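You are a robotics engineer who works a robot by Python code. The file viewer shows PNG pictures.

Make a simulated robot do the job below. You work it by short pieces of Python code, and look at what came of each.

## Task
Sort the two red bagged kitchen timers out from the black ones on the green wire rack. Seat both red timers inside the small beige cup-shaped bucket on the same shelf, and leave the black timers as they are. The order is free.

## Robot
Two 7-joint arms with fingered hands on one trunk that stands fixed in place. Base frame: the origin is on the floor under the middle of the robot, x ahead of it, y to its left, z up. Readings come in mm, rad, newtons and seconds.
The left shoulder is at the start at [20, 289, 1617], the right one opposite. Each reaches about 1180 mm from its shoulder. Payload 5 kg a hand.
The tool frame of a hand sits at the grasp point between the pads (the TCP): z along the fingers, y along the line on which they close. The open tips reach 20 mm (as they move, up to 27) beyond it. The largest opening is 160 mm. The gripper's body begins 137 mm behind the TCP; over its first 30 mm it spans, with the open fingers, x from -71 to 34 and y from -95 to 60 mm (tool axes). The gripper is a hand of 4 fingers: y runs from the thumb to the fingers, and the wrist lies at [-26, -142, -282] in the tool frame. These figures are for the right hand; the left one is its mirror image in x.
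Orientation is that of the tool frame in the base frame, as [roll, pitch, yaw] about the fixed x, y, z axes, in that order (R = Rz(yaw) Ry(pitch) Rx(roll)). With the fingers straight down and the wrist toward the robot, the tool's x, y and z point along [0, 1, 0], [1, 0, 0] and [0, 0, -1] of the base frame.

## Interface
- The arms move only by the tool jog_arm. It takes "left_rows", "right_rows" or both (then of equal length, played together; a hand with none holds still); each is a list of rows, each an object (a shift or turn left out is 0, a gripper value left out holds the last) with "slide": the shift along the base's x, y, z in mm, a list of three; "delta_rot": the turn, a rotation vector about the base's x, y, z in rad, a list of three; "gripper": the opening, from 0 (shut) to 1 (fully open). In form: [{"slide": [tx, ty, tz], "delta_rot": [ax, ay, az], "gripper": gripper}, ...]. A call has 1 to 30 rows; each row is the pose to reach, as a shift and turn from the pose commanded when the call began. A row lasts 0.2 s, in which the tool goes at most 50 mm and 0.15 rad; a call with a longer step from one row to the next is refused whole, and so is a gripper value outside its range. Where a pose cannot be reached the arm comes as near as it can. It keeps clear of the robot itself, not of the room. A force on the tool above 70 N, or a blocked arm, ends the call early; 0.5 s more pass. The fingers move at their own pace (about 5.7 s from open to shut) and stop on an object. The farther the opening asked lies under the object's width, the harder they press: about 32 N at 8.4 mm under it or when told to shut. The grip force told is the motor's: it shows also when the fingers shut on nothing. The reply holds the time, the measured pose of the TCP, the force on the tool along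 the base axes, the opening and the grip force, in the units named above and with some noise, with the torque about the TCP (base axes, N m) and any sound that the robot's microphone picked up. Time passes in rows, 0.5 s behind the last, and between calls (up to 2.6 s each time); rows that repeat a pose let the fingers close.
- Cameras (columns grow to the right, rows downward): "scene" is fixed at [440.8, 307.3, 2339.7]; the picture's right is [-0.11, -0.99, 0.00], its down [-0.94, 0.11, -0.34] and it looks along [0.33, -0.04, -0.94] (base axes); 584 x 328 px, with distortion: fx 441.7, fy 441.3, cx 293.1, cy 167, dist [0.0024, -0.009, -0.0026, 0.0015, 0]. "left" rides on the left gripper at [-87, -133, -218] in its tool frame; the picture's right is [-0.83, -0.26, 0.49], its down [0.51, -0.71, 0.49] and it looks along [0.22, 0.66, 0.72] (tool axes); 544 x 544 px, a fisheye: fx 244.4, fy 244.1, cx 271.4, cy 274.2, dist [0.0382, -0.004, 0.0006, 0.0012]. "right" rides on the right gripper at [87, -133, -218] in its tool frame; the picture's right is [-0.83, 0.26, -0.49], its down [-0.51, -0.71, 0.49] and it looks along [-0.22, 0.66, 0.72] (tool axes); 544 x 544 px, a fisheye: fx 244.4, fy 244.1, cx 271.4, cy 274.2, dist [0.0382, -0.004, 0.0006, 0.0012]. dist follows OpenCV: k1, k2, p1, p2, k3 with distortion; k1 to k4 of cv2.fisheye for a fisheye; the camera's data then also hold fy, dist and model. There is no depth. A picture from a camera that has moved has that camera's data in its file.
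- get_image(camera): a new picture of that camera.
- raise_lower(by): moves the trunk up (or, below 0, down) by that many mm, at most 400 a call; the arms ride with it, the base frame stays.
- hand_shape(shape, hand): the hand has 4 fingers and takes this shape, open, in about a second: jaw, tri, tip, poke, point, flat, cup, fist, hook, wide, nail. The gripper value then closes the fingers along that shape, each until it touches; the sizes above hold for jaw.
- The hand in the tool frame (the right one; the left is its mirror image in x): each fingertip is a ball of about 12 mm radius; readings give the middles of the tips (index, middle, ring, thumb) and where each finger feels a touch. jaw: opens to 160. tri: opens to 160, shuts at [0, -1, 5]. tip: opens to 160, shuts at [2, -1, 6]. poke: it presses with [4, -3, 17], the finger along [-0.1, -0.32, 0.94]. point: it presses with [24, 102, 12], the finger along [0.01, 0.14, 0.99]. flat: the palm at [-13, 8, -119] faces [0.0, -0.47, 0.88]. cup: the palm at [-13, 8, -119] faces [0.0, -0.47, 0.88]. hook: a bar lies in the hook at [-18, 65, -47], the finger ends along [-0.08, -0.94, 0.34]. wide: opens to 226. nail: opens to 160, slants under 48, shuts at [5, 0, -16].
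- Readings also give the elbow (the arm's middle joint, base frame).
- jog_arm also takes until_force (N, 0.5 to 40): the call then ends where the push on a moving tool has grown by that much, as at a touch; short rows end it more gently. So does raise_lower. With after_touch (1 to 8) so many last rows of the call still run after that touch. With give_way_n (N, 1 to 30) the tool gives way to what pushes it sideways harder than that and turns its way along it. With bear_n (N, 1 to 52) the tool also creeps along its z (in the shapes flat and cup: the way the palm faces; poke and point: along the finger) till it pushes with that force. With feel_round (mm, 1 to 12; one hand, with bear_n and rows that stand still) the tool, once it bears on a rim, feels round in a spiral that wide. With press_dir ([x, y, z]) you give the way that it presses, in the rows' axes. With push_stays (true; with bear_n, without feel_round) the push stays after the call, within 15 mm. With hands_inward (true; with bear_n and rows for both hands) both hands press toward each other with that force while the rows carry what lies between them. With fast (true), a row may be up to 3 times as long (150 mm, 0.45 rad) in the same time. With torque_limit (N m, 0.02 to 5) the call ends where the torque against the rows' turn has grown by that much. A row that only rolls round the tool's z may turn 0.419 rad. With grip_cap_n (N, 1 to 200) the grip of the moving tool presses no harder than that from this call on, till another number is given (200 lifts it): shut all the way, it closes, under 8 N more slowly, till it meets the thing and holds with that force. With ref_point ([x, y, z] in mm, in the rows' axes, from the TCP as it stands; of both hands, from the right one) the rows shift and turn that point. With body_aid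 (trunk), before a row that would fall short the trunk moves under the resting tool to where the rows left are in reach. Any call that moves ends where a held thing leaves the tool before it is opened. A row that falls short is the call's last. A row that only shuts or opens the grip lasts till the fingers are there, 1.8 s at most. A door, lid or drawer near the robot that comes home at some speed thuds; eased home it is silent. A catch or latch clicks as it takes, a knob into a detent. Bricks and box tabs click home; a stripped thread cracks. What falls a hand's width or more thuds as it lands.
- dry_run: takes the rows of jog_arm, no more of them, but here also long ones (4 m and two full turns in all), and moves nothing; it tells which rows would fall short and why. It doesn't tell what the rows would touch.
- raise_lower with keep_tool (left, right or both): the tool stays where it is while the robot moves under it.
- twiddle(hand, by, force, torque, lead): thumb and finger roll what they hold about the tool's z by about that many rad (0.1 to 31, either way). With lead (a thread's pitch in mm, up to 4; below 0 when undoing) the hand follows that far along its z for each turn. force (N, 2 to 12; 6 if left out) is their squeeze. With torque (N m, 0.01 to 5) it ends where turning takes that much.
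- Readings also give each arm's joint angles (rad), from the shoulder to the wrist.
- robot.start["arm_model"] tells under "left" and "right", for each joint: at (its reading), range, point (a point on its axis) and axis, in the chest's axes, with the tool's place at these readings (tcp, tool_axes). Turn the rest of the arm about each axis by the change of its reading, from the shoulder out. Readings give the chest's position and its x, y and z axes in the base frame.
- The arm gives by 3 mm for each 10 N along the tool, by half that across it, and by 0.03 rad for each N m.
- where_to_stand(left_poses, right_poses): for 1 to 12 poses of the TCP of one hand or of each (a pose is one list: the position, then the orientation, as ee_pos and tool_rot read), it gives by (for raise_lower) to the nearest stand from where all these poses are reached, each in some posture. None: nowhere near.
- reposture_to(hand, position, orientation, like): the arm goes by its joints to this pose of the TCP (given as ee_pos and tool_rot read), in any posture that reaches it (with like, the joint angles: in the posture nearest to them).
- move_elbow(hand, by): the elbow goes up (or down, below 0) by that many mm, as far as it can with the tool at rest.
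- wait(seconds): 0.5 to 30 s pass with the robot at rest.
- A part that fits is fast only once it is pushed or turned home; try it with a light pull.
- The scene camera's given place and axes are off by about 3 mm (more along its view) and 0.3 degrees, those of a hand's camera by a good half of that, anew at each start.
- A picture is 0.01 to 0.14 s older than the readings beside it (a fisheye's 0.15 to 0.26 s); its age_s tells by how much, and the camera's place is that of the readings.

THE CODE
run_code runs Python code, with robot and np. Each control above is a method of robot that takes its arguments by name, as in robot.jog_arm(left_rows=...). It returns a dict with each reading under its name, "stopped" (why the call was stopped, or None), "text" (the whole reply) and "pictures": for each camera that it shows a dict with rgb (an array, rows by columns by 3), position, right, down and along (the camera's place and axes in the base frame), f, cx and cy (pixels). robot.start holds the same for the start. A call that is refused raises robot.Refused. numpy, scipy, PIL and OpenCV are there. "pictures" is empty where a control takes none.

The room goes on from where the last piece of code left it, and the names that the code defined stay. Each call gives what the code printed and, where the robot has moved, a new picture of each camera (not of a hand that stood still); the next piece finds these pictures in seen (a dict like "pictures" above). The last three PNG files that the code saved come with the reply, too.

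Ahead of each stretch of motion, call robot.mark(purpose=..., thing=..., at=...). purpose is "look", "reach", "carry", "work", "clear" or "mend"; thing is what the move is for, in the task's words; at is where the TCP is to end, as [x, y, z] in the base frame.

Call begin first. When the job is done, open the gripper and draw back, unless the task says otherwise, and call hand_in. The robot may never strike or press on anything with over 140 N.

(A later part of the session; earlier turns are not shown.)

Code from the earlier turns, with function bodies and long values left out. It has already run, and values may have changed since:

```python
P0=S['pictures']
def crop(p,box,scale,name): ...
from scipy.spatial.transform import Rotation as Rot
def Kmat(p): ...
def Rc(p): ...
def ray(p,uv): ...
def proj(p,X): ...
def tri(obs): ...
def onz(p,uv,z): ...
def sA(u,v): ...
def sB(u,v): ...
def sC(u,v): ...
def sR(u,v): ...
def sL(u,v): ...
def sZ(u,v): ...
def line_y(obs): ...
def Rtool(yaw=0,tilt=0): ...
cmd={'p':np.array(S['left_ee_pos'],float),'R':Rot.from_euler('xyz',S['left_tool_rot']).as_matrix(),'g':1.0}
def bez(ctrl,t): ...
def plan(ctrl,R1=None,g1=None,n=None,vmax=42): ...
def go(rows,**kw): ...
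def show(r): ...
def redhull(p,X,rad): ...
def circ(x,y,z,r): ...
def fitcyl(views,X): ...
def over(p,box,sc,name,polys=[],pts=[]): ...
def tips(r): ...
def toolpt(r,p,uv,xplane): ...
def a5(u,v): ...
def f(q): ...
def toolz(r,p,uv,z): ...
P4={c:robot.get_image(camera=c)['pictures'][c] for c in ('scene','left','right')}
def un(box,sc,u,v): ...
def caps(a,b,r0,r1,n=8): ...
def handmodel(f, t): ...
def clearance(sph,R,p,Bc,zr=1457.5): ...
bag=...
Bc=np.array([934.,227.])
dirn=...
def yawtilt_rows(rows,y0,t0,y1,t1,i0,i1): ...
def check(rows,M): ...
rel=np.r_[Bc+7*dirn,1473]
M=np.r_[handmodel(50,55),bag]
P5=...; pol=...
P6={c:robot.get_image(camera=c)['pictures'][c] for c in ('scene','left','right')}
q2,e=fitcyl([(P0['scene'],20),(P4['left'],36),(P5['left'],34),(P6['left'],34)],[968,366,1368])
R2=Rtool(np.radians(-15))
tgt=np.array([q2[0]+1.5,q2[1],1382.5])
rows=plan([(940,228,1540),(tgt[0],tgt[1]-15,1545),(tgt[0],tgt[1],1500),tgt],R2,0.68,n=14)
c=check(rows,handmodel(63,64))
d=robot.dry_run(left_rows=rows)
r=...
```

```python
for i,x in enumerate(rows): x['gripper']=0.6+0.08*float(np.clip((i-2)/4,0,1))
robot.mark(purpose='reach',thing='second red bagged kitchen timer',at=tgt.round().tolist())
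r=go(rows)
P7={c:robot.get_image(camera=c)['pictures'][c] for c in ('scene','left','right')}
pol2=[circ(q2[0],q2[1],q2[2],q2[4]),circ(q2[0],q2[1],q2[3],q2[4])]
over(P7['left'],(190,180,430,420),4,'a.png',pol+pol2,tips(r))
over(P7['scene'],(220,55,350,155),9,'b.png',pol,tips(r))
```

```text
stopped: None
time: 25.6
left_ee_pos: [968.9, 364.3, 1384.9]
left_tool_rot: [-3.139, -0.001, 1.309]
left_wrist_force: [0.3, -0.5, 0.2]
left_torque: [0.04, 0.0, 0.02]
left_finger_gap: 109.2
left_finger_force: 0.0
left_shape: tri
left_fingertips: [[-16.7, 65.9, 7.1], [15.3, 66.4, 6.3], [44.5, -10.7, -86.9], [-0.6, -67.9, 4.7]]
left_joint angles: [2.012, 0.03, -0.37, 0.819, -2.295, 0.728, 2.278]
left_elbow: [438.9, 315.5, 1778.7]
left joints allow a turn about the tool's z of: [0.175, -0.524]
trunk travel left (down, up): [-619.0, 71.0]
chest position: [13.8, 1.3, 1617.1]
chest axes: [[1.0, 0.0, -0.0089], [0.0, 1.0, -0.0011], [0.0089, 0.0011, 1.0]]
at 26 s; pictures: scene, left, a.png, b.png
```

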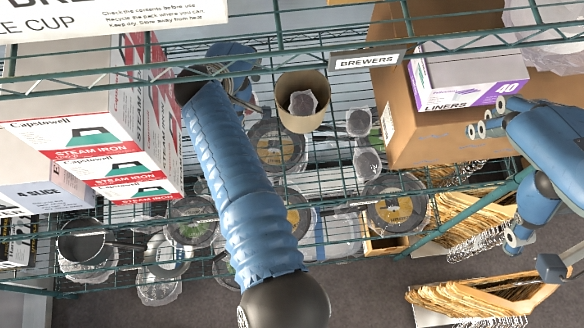

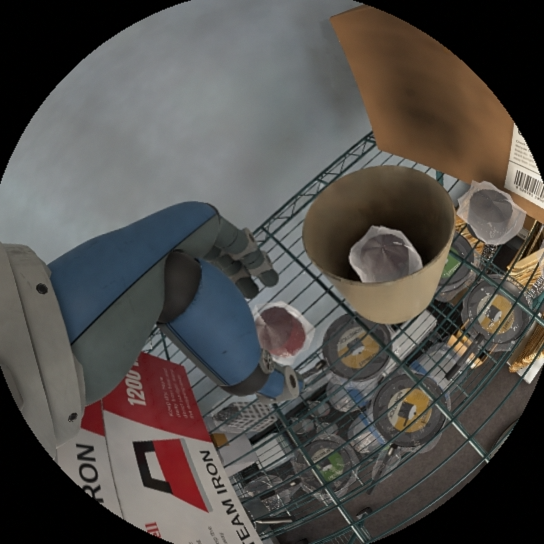

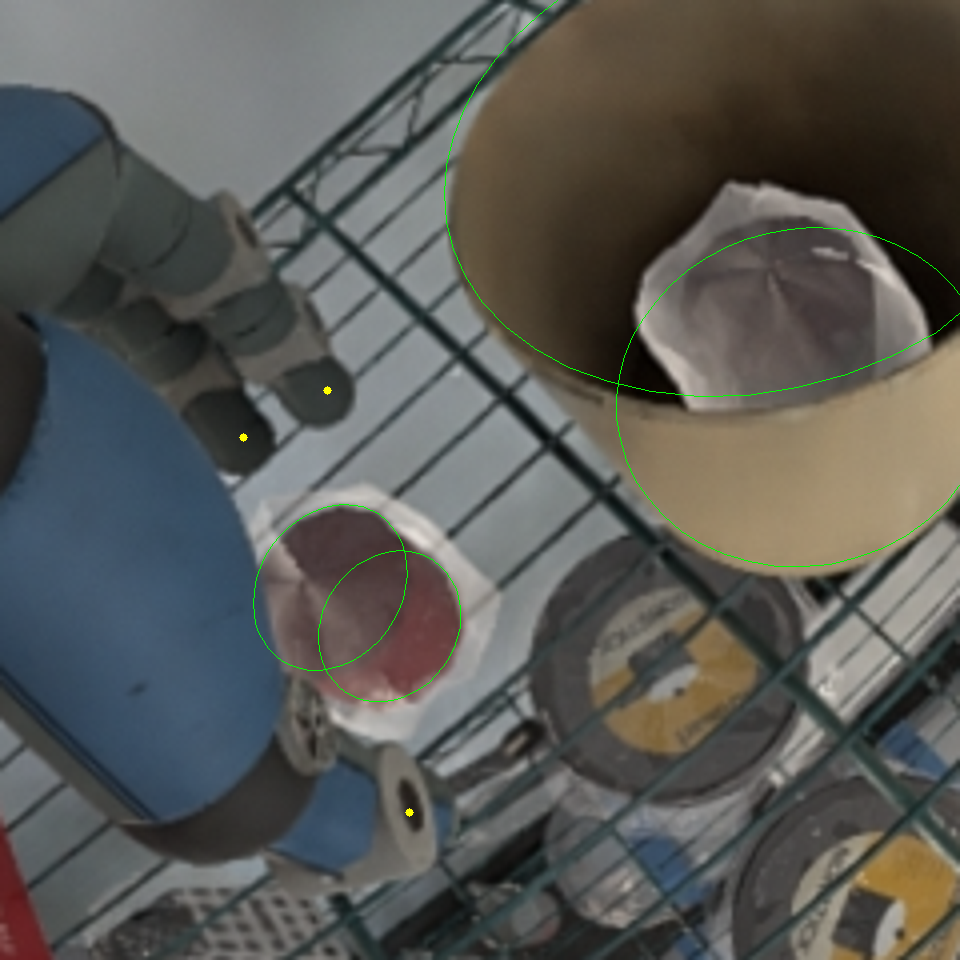

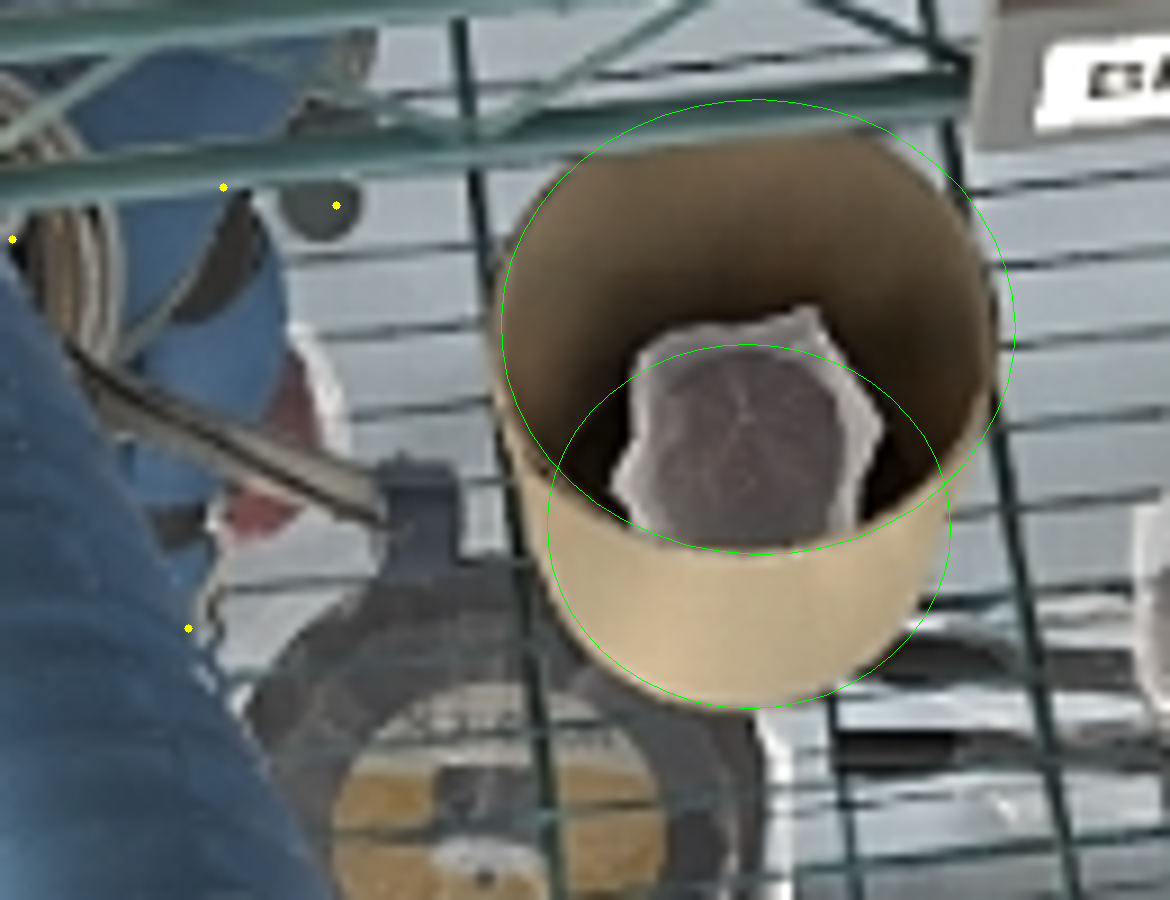

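```python
robot.mark(purpose='reach',thing='second red bagged kitchen timer',at=[969,365,1381])
r=go([{'slide':[-1,0.5,-3],'gripper':0.0}]*4,grip_cap_n=14)
P8={c:robot.get_image(camera=c)['pictures'][c] for c in ('left',)}
Bc=np.array([932.,229.]);pol=[circ(*Bc,1457,64.3),circ(*Bc,1345,56)]
over(P8['left'],(220,150,480,410),4,'a.png',pol+pol2,tips(r))
print('first timer apex',tri([(P7['left'],un((190,180),4,770,265)),(P6['left'],un((190,270),5,568,415)),(P7['scene'],un((220,55),9,745,415))]))
```

```text
stopped: None
time: 27.0
left_ee_pos: [968.4, 365.0, 1381.0]
left_tool_rot: [-3.141, -0.003, 1.309]
left_wrist_force: [-0.5, 0.3, 0.5]
left_mean force: [0.06, 0.15, -0.16]
left_torque: [-0.02, 0.02, -0.02]
left_finger_gap: 82.6
left_finger_force: 0.1
left_shape: tri
left_fingertips: [[-15.3, 49.4, 6.9], [16.2, 53.0, 5.3], [44.5, -10.7, -86.9], [-0.2, -57.4, 4.9]]
left_joint angles: [2.012, 0.03, -0.367, 0.827, -2.292, 0.721, 2.269]
left_elbow: [438.9, 315.5, 1778.7]
left joints allow a turn about the tool's z of: [0.175, -0.524]
trunk travel left (down, up): [-619.0, 71.0]
chest position: [13.7, 1.4, 1617.1]
chest axes: [[1.0, 0.0, -0.0088], [0.0, 1.0, -0.0011], [0.0088, 0.0011, 1.0]]
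first timer apex (array([ 936.3,  226.4, 1401.5]), [[-0.1, 0.1], [-1.7, 0.8], [1.0, 0.5]])
at 27 s; pictures: scene, left, a.png
```

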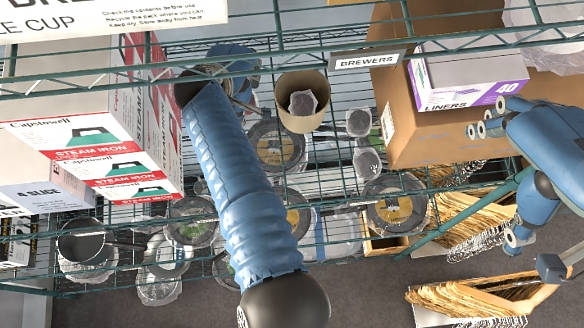

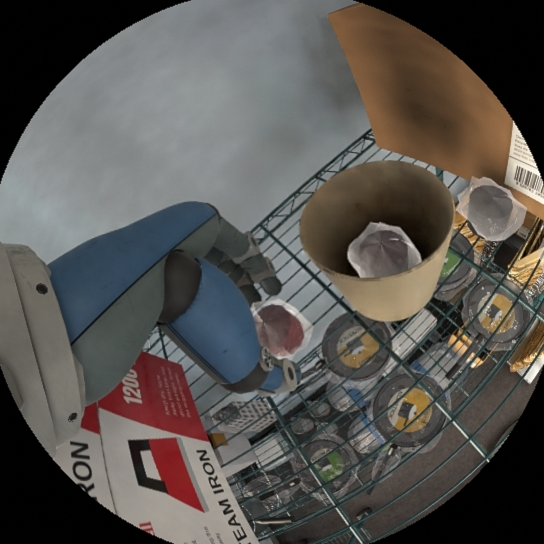

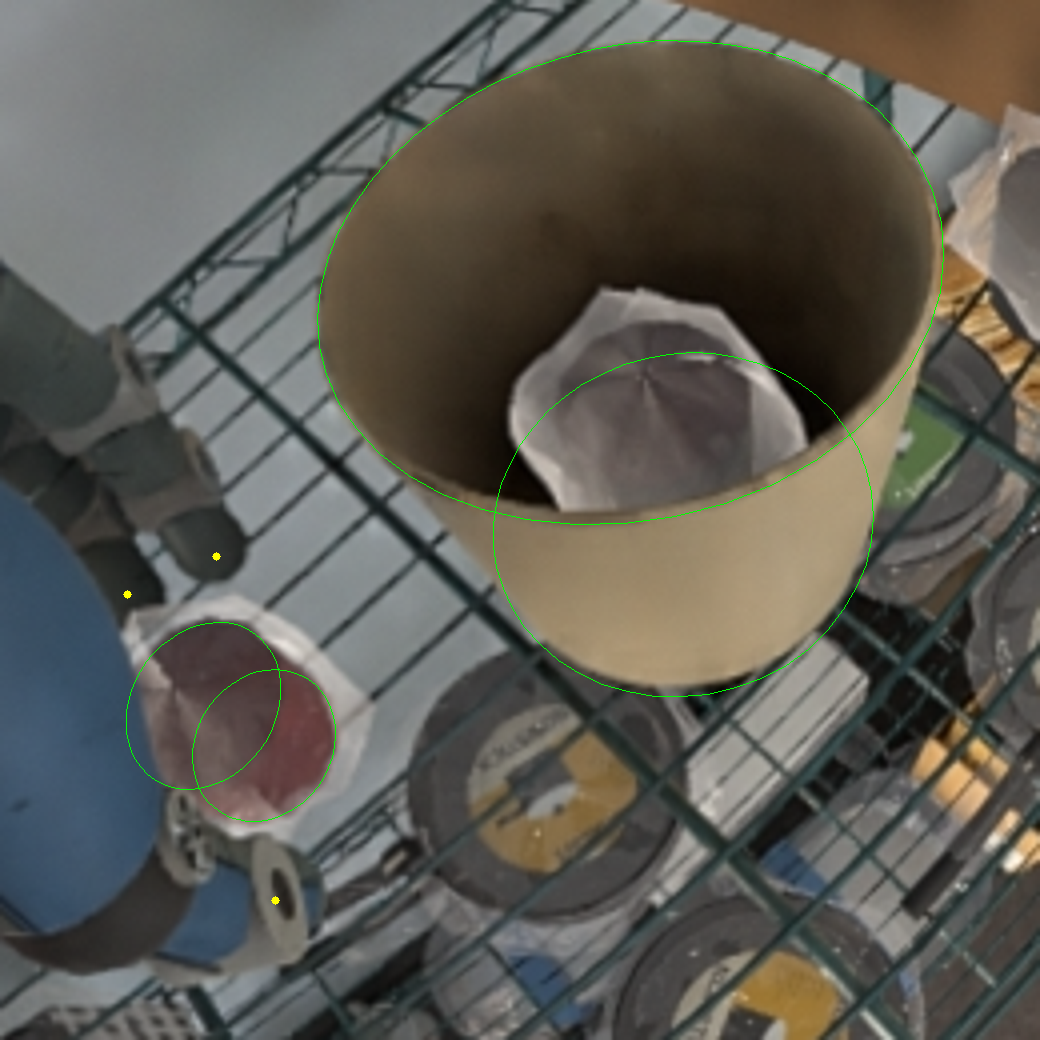

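```python
r=go([{'gripper':0.0}])
P8={c:robot.get_image(camera=c)['pictures'][c] for c in ('left',)}
Bc=np.array([933.,228.]);pol=[circ(*Bc,1457,64.3),circ(*Bc,1345,56)]
over(P8['left'],(200,240,360,400),6,'a.png',pol2,tips(r))
```

```text
stopped: None
time: 27.9
left_ee_pos: [968.3, 365.0, 1380.9]
left_tool_rot: [-3.141, -0.003, 1.309]
left_wrist_force: [0.6, -0.4, 0.2]
left_mean force: [0.0, -0.13, 0.01]
left_torque: [0.0, -0.02, 0.02]
left_finger_gap: 74.6
left_finger_force: 14.2
left_shape: tri
left_fingertips: [[-15.0, 43.7, 6.5], [15.7, 51.1, 5.5], [45.1, -11.0, -93.5], [0.1, -55.0, 4.9]]
left_touch: [[-11.8, 34.1, 6.7], [10.7, 41.5, 8.4], -, [0.1, -44.7, 5.4]]
left_joint angles: [2.012, 0.03, -0.367, 0.829, -2.292, 0.719, 2.269]
left_elbow: [438.9, 315.5, 1778.7]
left joints allow a turn about the tool's z of: [0.175, -0.524]
trunk travel left (down, up): [-619.0, 71.0]
chest position: [13.6, 1.4, 1617.1]
chest axes: [[1.0, 0.0, -0.0087], [0.0, 1.0, -0.0011], [0.0087, 0.0011, 1.0]]
at 28 s; pictures: scene, left, a.png
```

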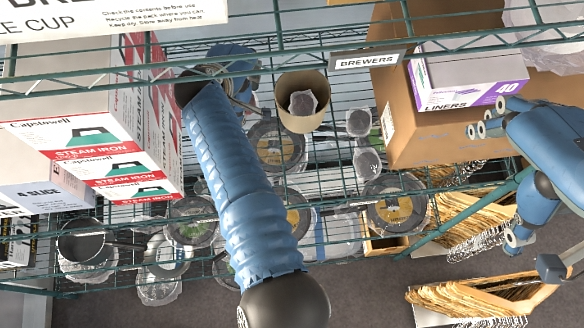

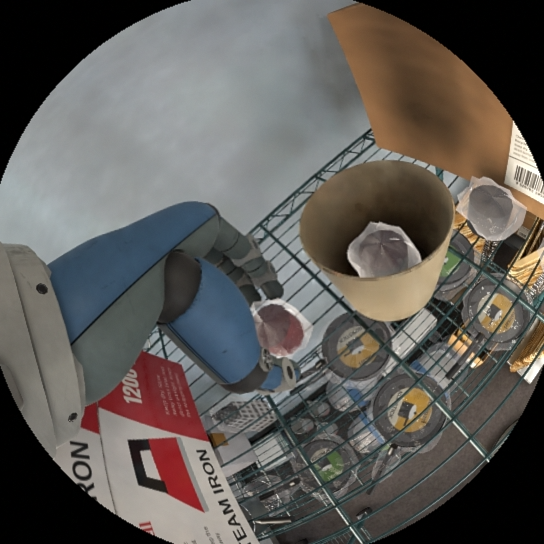

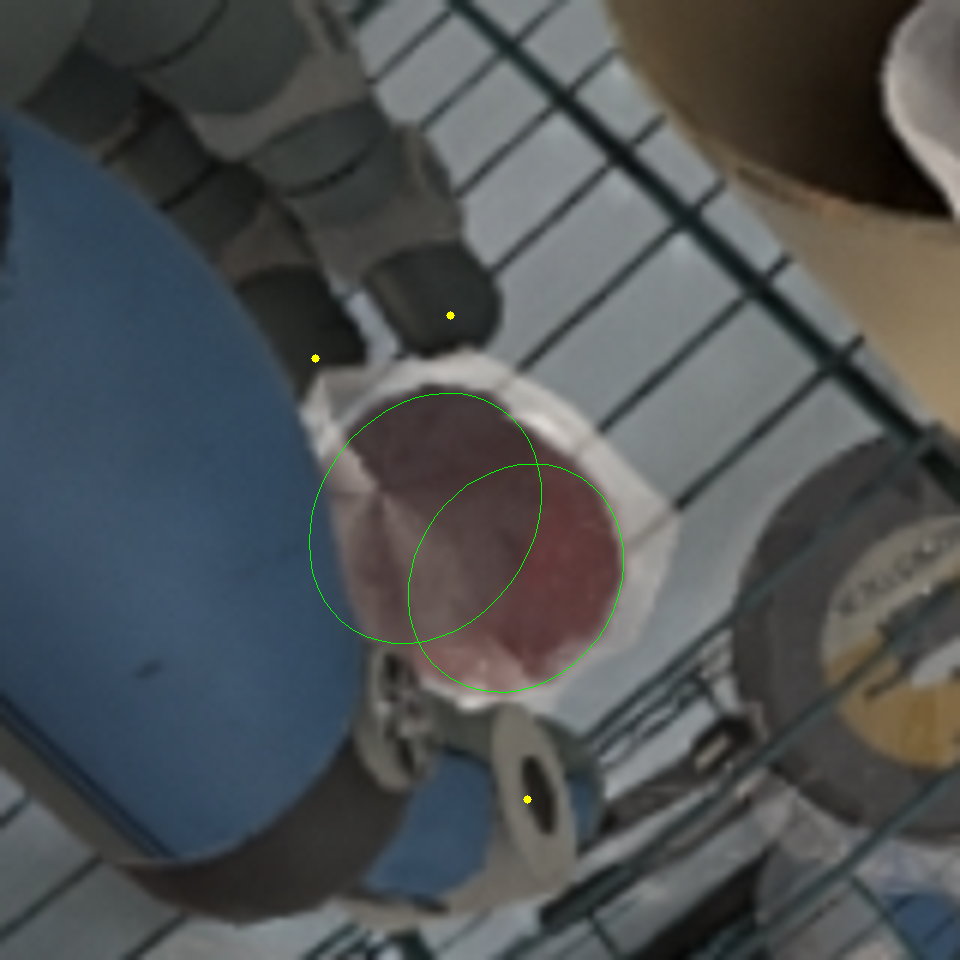

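```python
rel=np.array([935.,228.,1477.])
rows=plan([(cmd['p'][0],cmd['p'][1],1520),(960,335,1560),(rel[0]+2,rel[1]+2,1565),(rel[0]+2,rel[1]+2,1479)],n=17)
yawtilt_rows(rows,-15,0,-22,0,2,15)
c=check(rows,np.r_[handmodel(50,55),bag]);d=robot.dry_run(left_rows=rows);print(d['text'])
if c>3 and 'every row' in d['text']:
    robot.mark(purpose='carry',thing='second red bagged kitchen timer into the beige bucket',at=rel.round().tolist())
    r=go(rows)
    P9={c:robot.get_image(camera=c)['pictures'][c] for c in ('scene','left','right')}
    over(P9['left'],(190,220,390,420),5,'a.png',pol,tips(r))
    over(P9['right'],(110,130,240,260),8,'b.png',pol,tips(r))
```

```text
[ 970.  366. 1382.] 46 [ 806.  436. 1707.]
[ 970.  366. 1391.] 46 [ 806.  436. 1716.]
[ 969.  365. 1404.] 45 [ 806.  436. 1729.]
[ 969.  365. 1421.] 42 [ 807.  436. 1746.]
[ 969.  363. 1441.] 39 [ 807.  436. 1766.]
[ 968.  359. 1464.] 34 [ 806.  434. 1789.]
[ 966.  352. 1487.] 29 [ 806.  429. 1812.]
[ 963.  340. 1510.] 24 [ 804.  420. 1835.]
[ 958.  323. 1528.] 32 [ 800.  404. 1853.]
[ 953.  300. 1539.] 42 [ 796.  384. 1864.]
[ 947.  276. 1540.] 43 [ 792.  362. 1865.]
[ 943.  256. 1532.] 35 [ 788.  343. 1857.]
[ 939.  241. 1518.] 27 [ 785.  330. 1843.]
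[ 938.  234. 1503.] 22 [ 784.  323. 1828.]
[ 937.  231. 1490.] 15 [ 784.  321. 1815.]
[ 937.  230. 1482.] 7 [ 784.  320. 1807.]
[ 937.  230. 1479.] 4 [ 784.  320. 1804.]
every row is in reach
left fingertips at the last pose, as now bent (base frame): [[970.0, 198.0, 1474.0], [988.0, 224.0, 1475.0], [941.0, 274.0, 1576.0], [884.0, 249.0, 1476.0]]
stopped: None
time: 32.7
left_ee_pos: [935.0, 229.9, 1480.8]
left_tool_rot: [-3.138, 0.003, 1.189]
left_wrist_force: [0.0, -0.2, -1.4]
left_torque: [0.02, 0.01, 0.01]
left_finger_gap: 73.8
left_finger_force: 14.2
left_shape: tri
left_fingertips: [[-15.2, 44.4, 6.6], [16.0, 50.2, 6.2], [45.2, -6.3, -102.7], [0.1, -55.0, 4.9]]
left_touch: [[-11.3, 34.4, 7.1], [11.7, 42.2, 8.9], -, [0.4, -45.5, 4.8]]
left_joint angles: [2.201, -0.145, -0.351, 0.967, -2.274, 0.792, 2.299]
left_elbow: [398.1, 234.6, 1851.8]
left joints allow a turn about the tool's z of: [0.524, -0.524]
trunk travel left (down, up): [-619.0, 71.0]
chest position: [14.8, 0.4, 1615.5]
chest axes: [[1.0, 0.0, -0.0085], [0.0, 1.0, -0.0003], [0.0085, 0.0003, 1.0]]
at 33 s; pictures: scene, left, a.png, b.png
```

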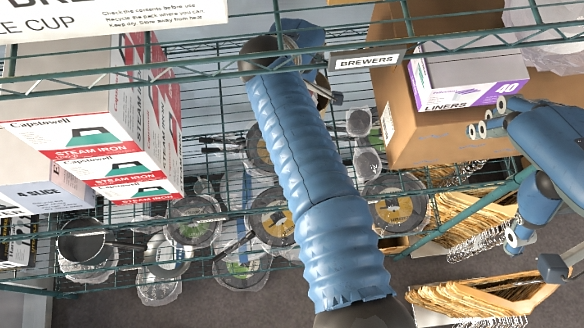

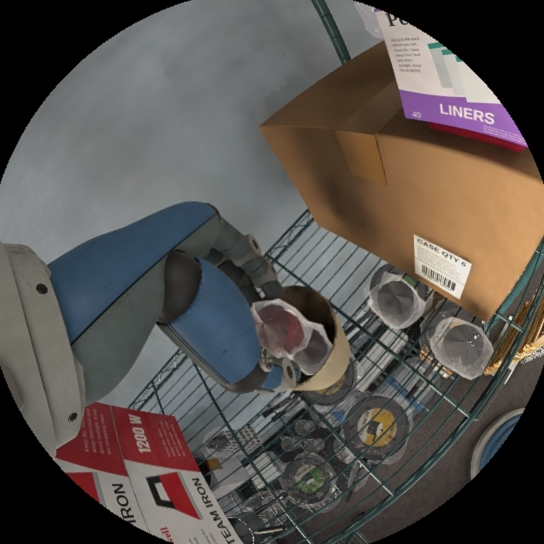

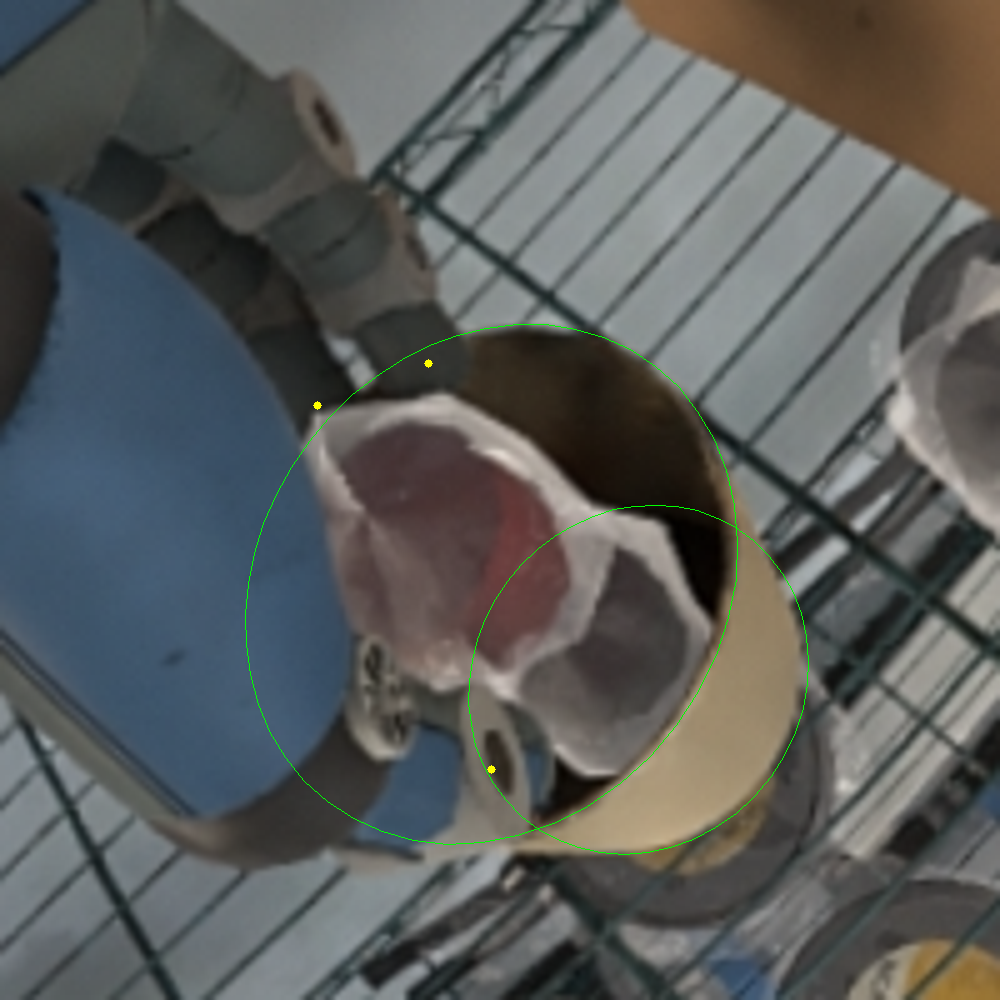

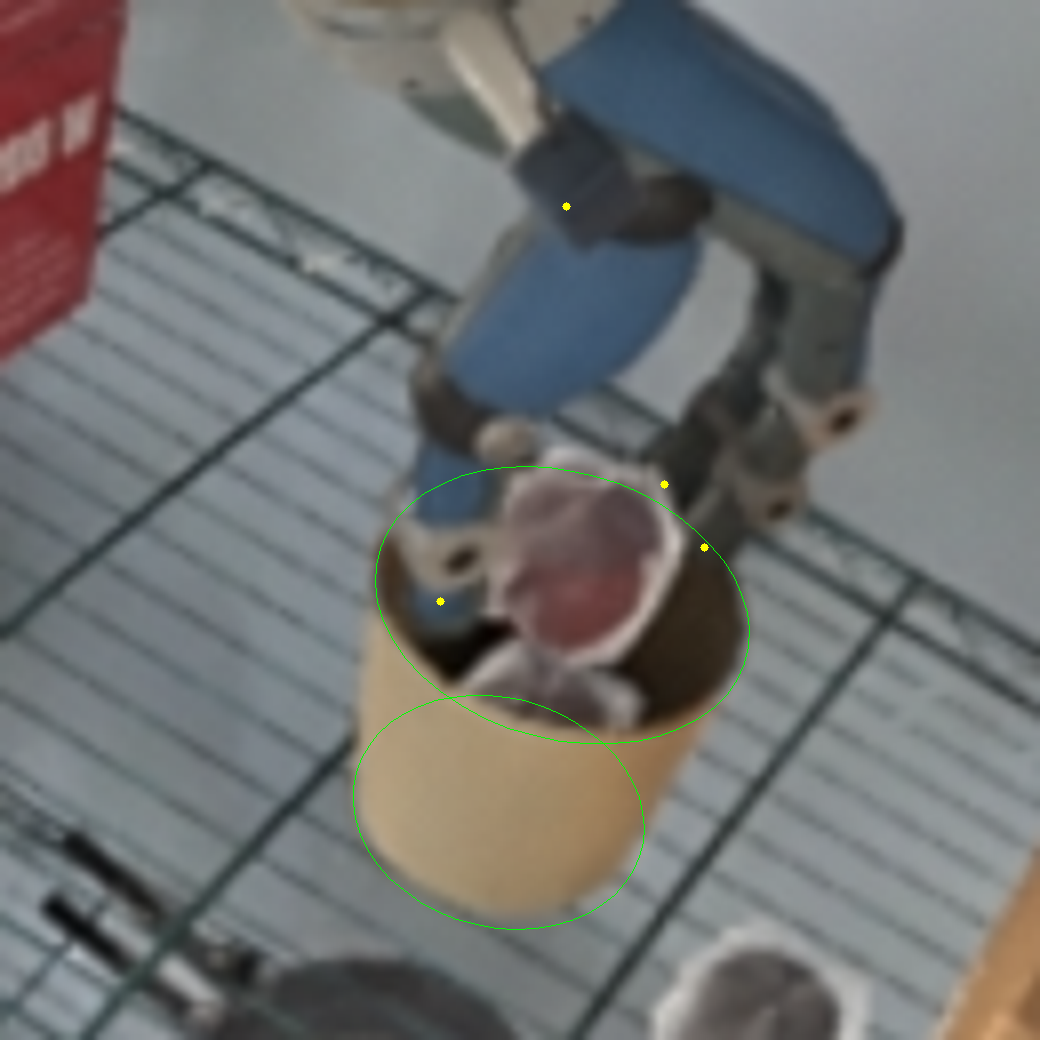

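```python
robot.mark(purpose='clear',thing='second red bagged kitchen timer',at=[930,230,1525])
r=go([{'slide':[0,-1,-3]},{'slide':[0,-1,-4]},{'slide':[0,-1,-4],'gripper':0.58},{'slide':[0,-1,-4],'gripper':0.6},{'slide':[0,-1,2]},{'slide':[0,0,14]},{'slide':[-2,0,30]},{'slide':[-6,0,44]}])
P10={c:robot.get_image(camera=c)['pictures'][c] for c in ('scene','left','right')}
over(P10['left'],(220,270,380,430),6,'a.png',pol,tips(r))
over(P10['right'],(110,130,240,260),8,'b.png',pol,tips(r))
```

```text
stopped: None
time: 35.5
left_ee_pos: [928.9, 229.5, 1525.1]
left_tool_rot: [-3.14, -0.002, 1.192]
left_wrist_force: [-0.2, 0.6, 0.6]
left_torque: [0.04, -0.03, 0.03]
left_finger_gap: 95.6
left_finger_force: 0.0
left_shape: tri
left_fingertips: [[-15.6, 59.2, 7.6], [14.1, 59.3, 6.9], [44.9, -10.2, -86.4], [0.2, -62.0, 4.4]]
left_joint angles: [2.243, -0.147, -0.363, 0.946, -2.304, 0.848, 2.34]
left_elbow: [387.2, 235.5, 1866.0]
left joints allow a turn about the tool's z of: [0.349, -0.524]
trunk travel left (down, up): [-619.0, 71.0]
chest position: [12.7, 0.1, 1615.8]
chest axes: [[1.0, 0.0, -0.008], [0.0, 1.0, -0.0001], [0.008, 0.0001, 1.0]]
at 36 s; pictures: scene, left, a.png, b.png
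```

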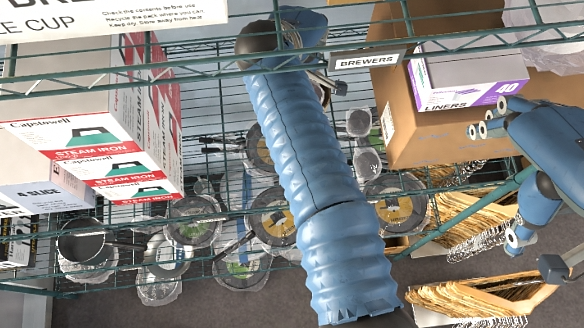

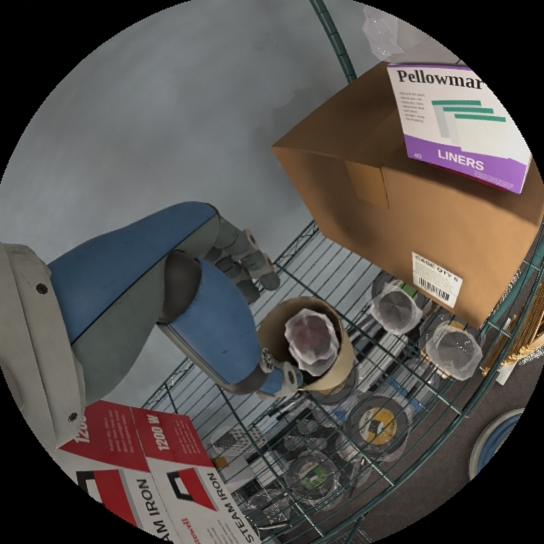

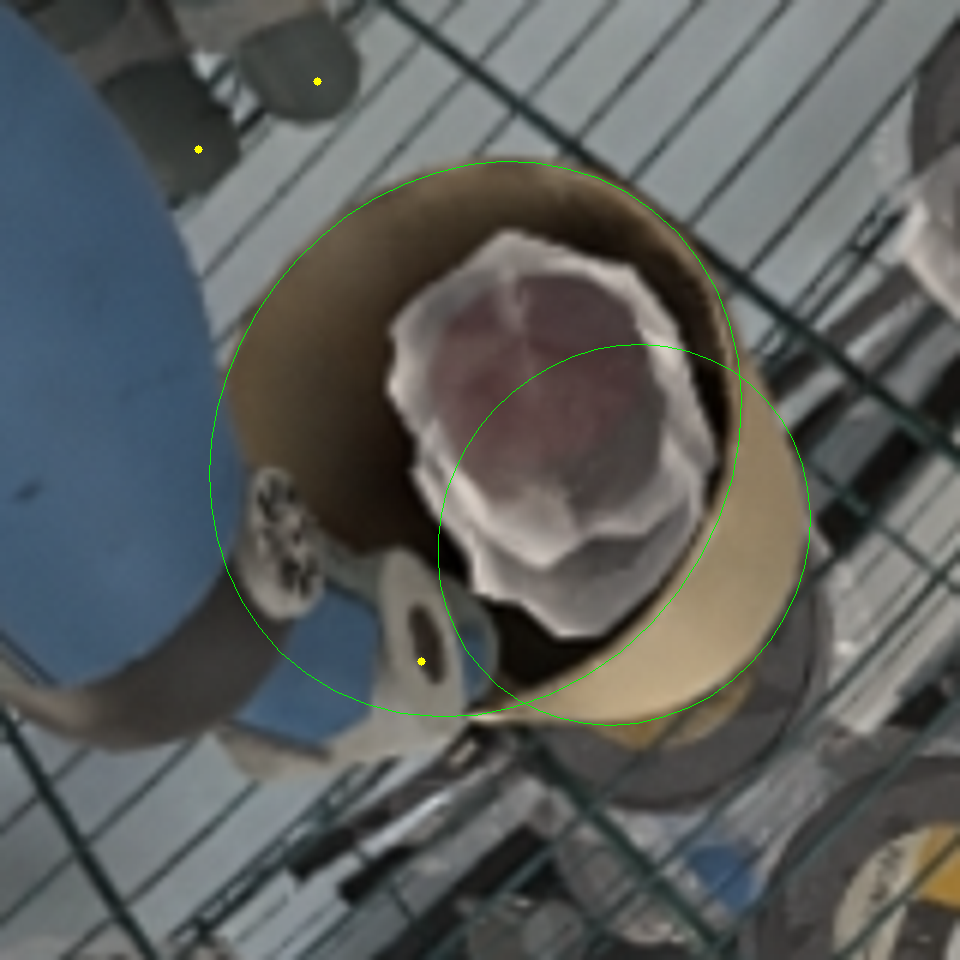

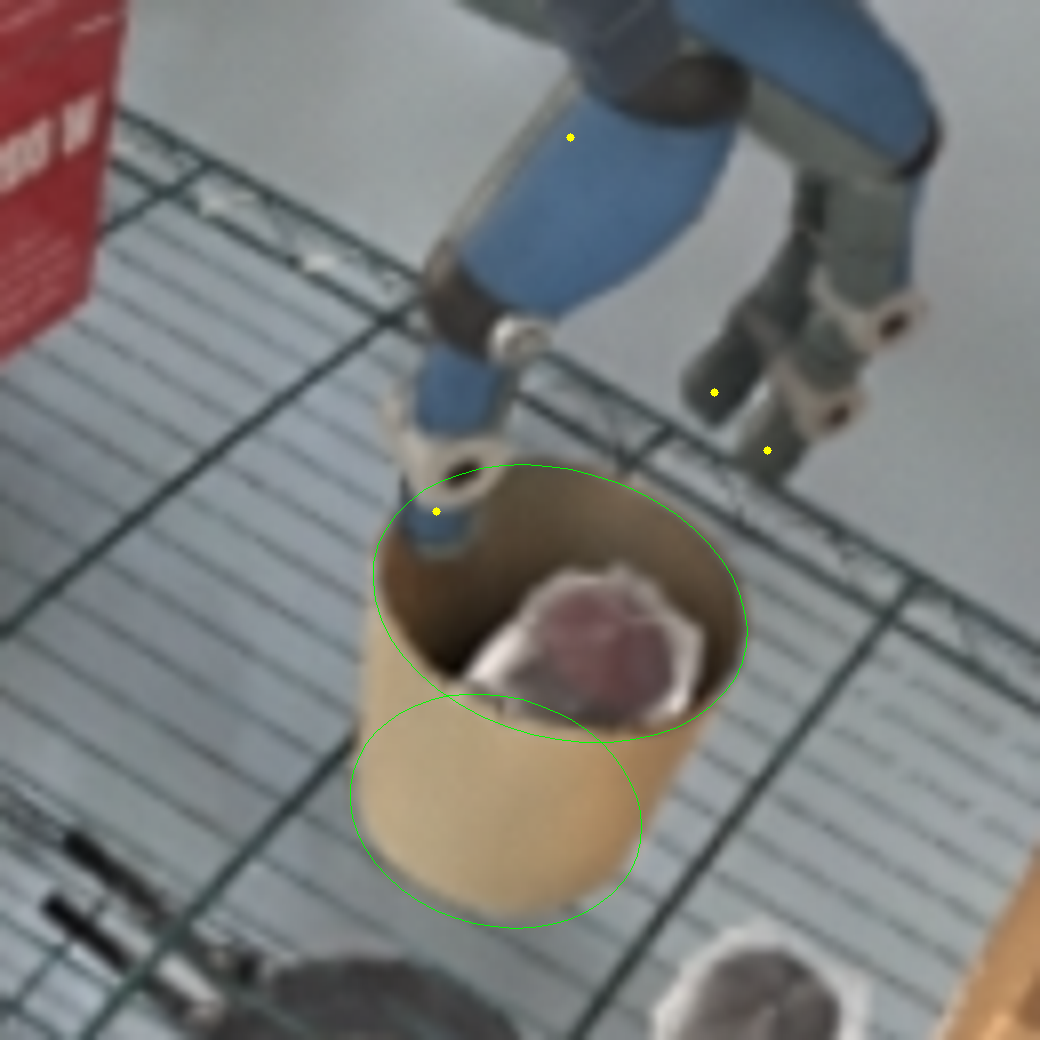

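```python
end=[610,400,1500]
rows=plan([(850,230,1505),(700,290,1490),end],None,1.0,n=15)
yawtilt_rows(rows,-22,0,-28,15,-1,7)
c=check(rows,handmodel(62,63));d=robot.dry_run(left_rows=rows);print(d['text'])
if c>10 and 'every row' in d['text']:
    robot.mark(purpose='clear',thing='beige bucket with both red timers',at=end)
    r=go(rows)
    P11={c:robot.get_image(camera=c)['pictures'][c] for c in ('scene','left','right')}
    crop(P11['scene'],(210,50,410,200),7,'a.png')
    crop(P11['right'],(90,150,290,350),5,'b.png')
    df=np.abs(np.array(P11['scene']['rgb']).astype(int)-np.array(P0['scene']['rgb']).astype(int))
    crop({'rgb':np.clip(df*2,0,255)},(0,0,584,328),2,'c.png')
print('second timer apex',tri([(P10['left'],un((220,270),6,522,350)),(P10['right'],un((110,130),8,622,635))]))
```

```text
[ 926.  230. 1522.] 44 [ 762.  328. 1840.]
[ 913.  231. 1519.] 41 [ 739.  337. 1829.]
[ 893.  234. 1516.] 45 [ 707.  349. 1815.]
[ 867.  239. 1512.] 53 [ 671.  364. 1800.]
[ 837.  248. 1507.] 46 [ 633.  381. 1786.]
[ 805.  260. 1504.] 43 [ 595.  400. 1775.]
[ 772.  275. 1501.] 54 [ 559.  417. 1769.]
[ 739.  293. 1499.] 80 [ 526.  435. 1767.]
[ 708.  312. 1497.] 108 [ 495.  454. 1766.]
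[ 680.  333. 1497.] 136 [ 467.  475. 1765.]
[ 655.  353. 1497.] 164 [ 443.  495. 1765.]
[ 636.  371. 1498.] 188 [ 424.  513. 1766.]
[ 622.  386. 1499.] 207 [ 410.  528. 1767.]
[ 613.  396. 1500.] 220 [ 401.  539. 1768.]
[ 610.  400. 1500.] 224 [ 398.  542. 1768.]
every row is in reach
left fingertips at the last pose, as now bent (base frame): [[653.0, 357.0, 1511.0], [668.0, 384.0, 1512.0], [600.0, 454.0, 1583.0], [556.0, 426.0, 1481.0]]
stopped: None
time: 39.9
left_ee_pos: [608.0, 397.9, 1501.7]
left_tool_rot: [2.883, 0.0, 1.085]
left_wrist_force: [-0.6, 0.5, 1.2]
left_torque: [0.02, 0.03, 0.01]
left_finger_gap: 153.7
left_finger_force: 0.0
left_shape: tri
left_fingertips: [[-15.2, 90.4, 4.4], [15.3, 92.4, 5.3], [44.9, -10.2, -86.4], [0.3, -92.2, 3.0]]
left_joint angles: [2.981, 0.38, -0.356, 2.122, -1.909, 0.464, 1.072]
left_elbow: [117.8, 468.1, 2018.0]
left joints allow a turn about the tool's z of: [3.316, -4.538]
trunk travel left (down, up): [-619.0, 71.0]
chest position: [9.5, 3.0, 1616.2]
chest axes: [[1.0, 0.0, -0.006], [0.0, 1.0, -0.0021], [0.006, 0.0021, 1.0]]
second timer apex (array([ 937.8,  205.8, 1450. ]), [[0.0, -0.3], [-0.2, 0.0]])
at 40 s; pictures: scene, left, a.png, b.png, c.png
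```

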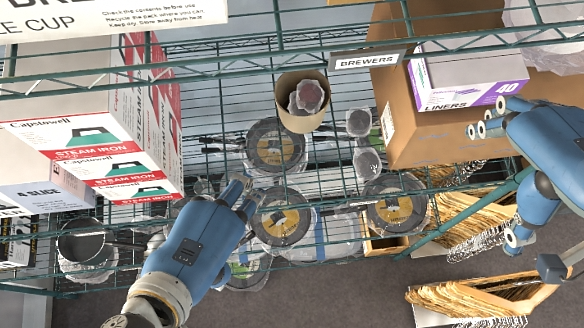

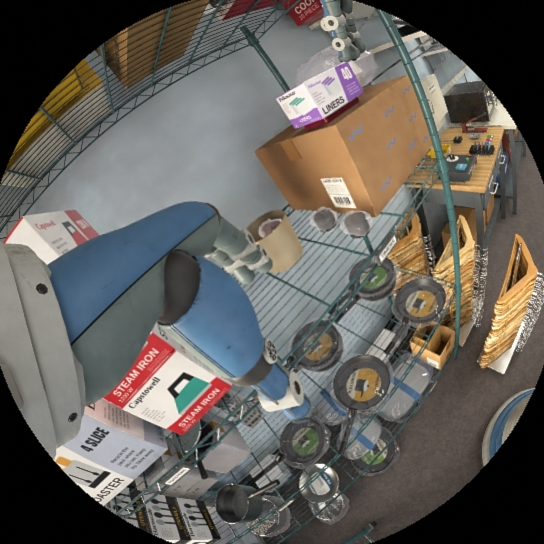

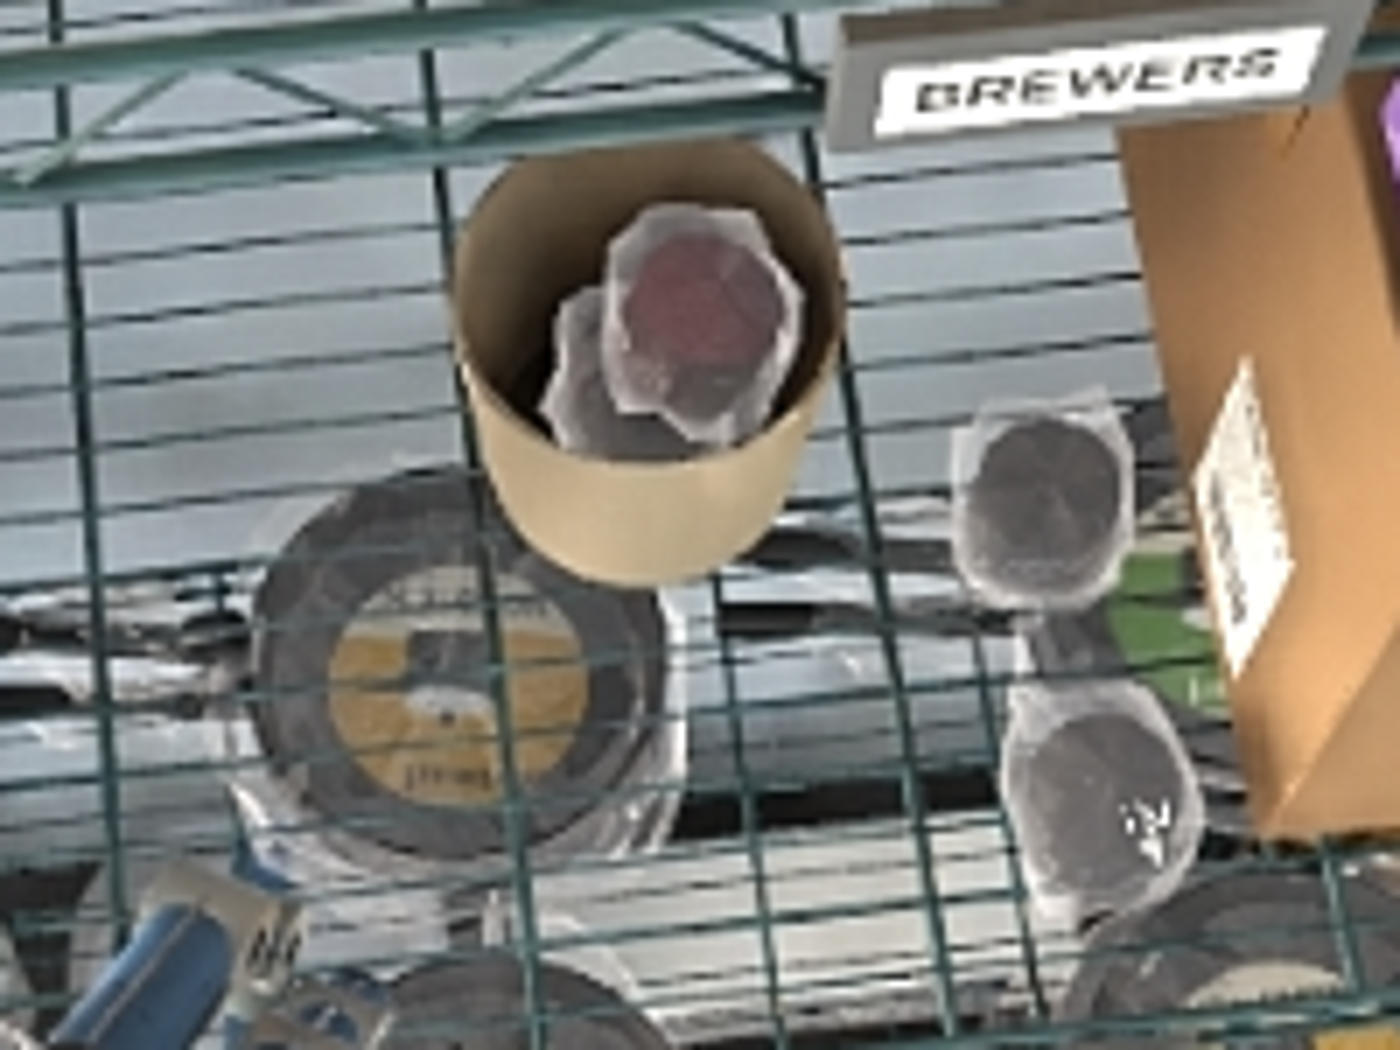

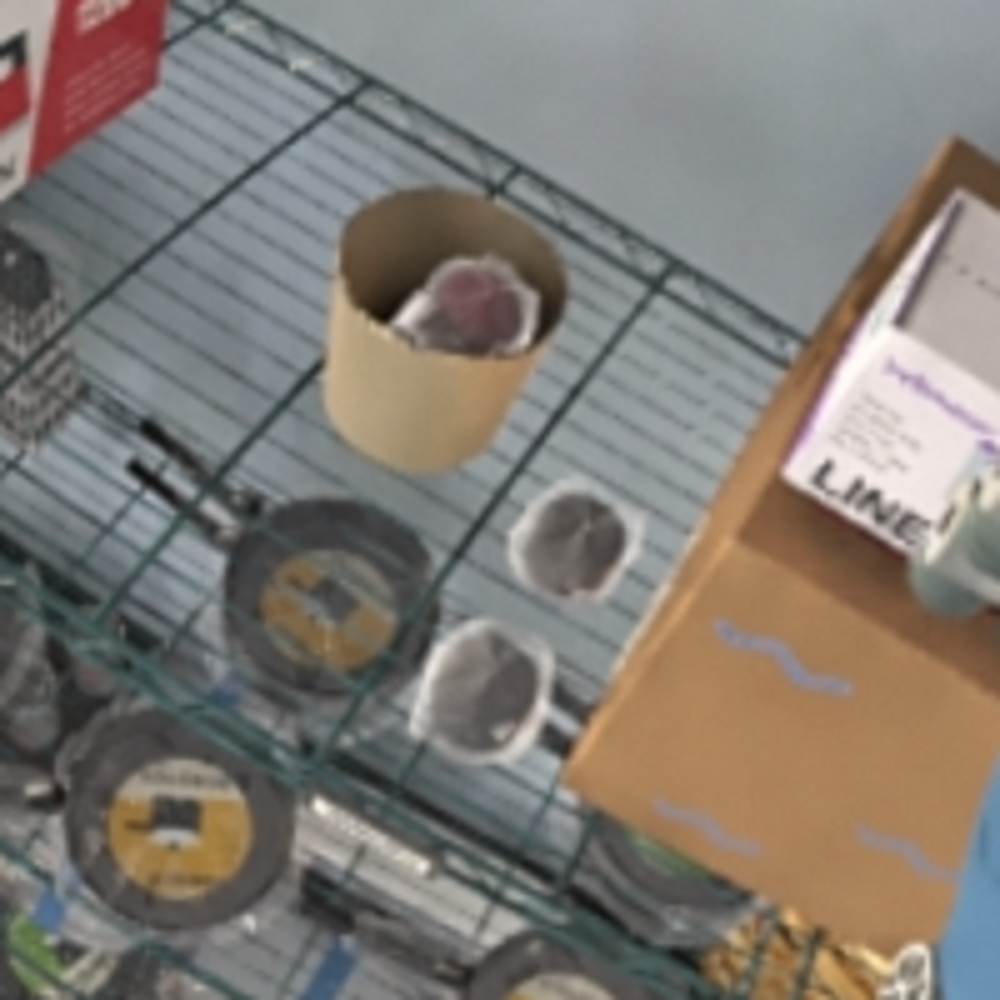

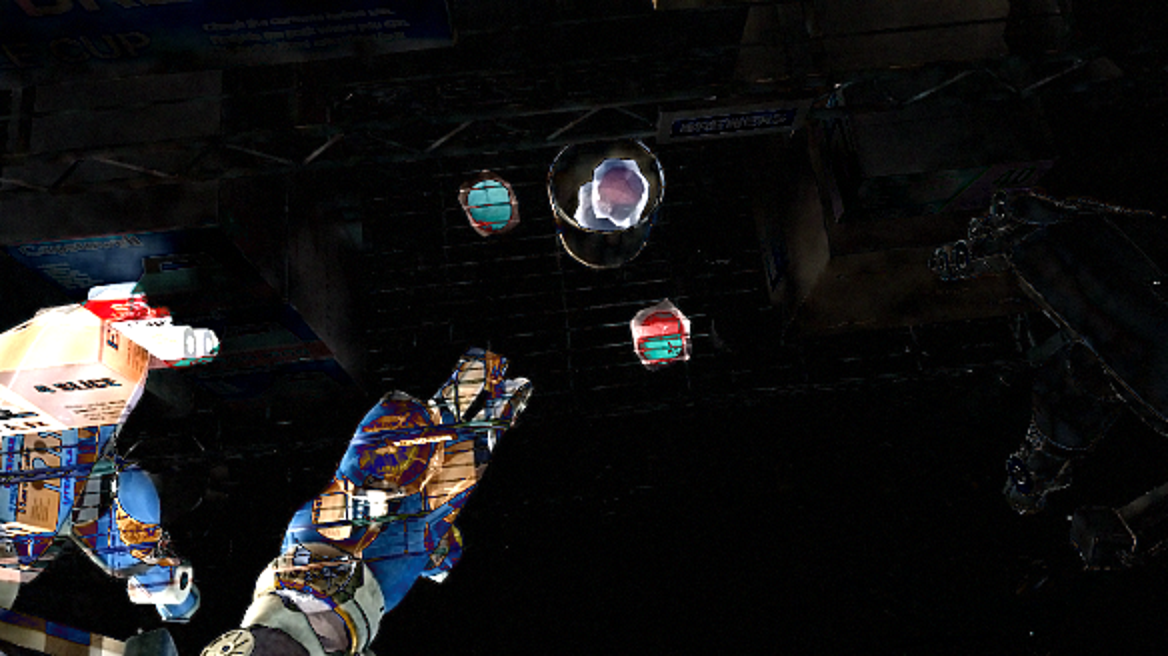

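Request:
hand_in()

```text
Handed in.
```

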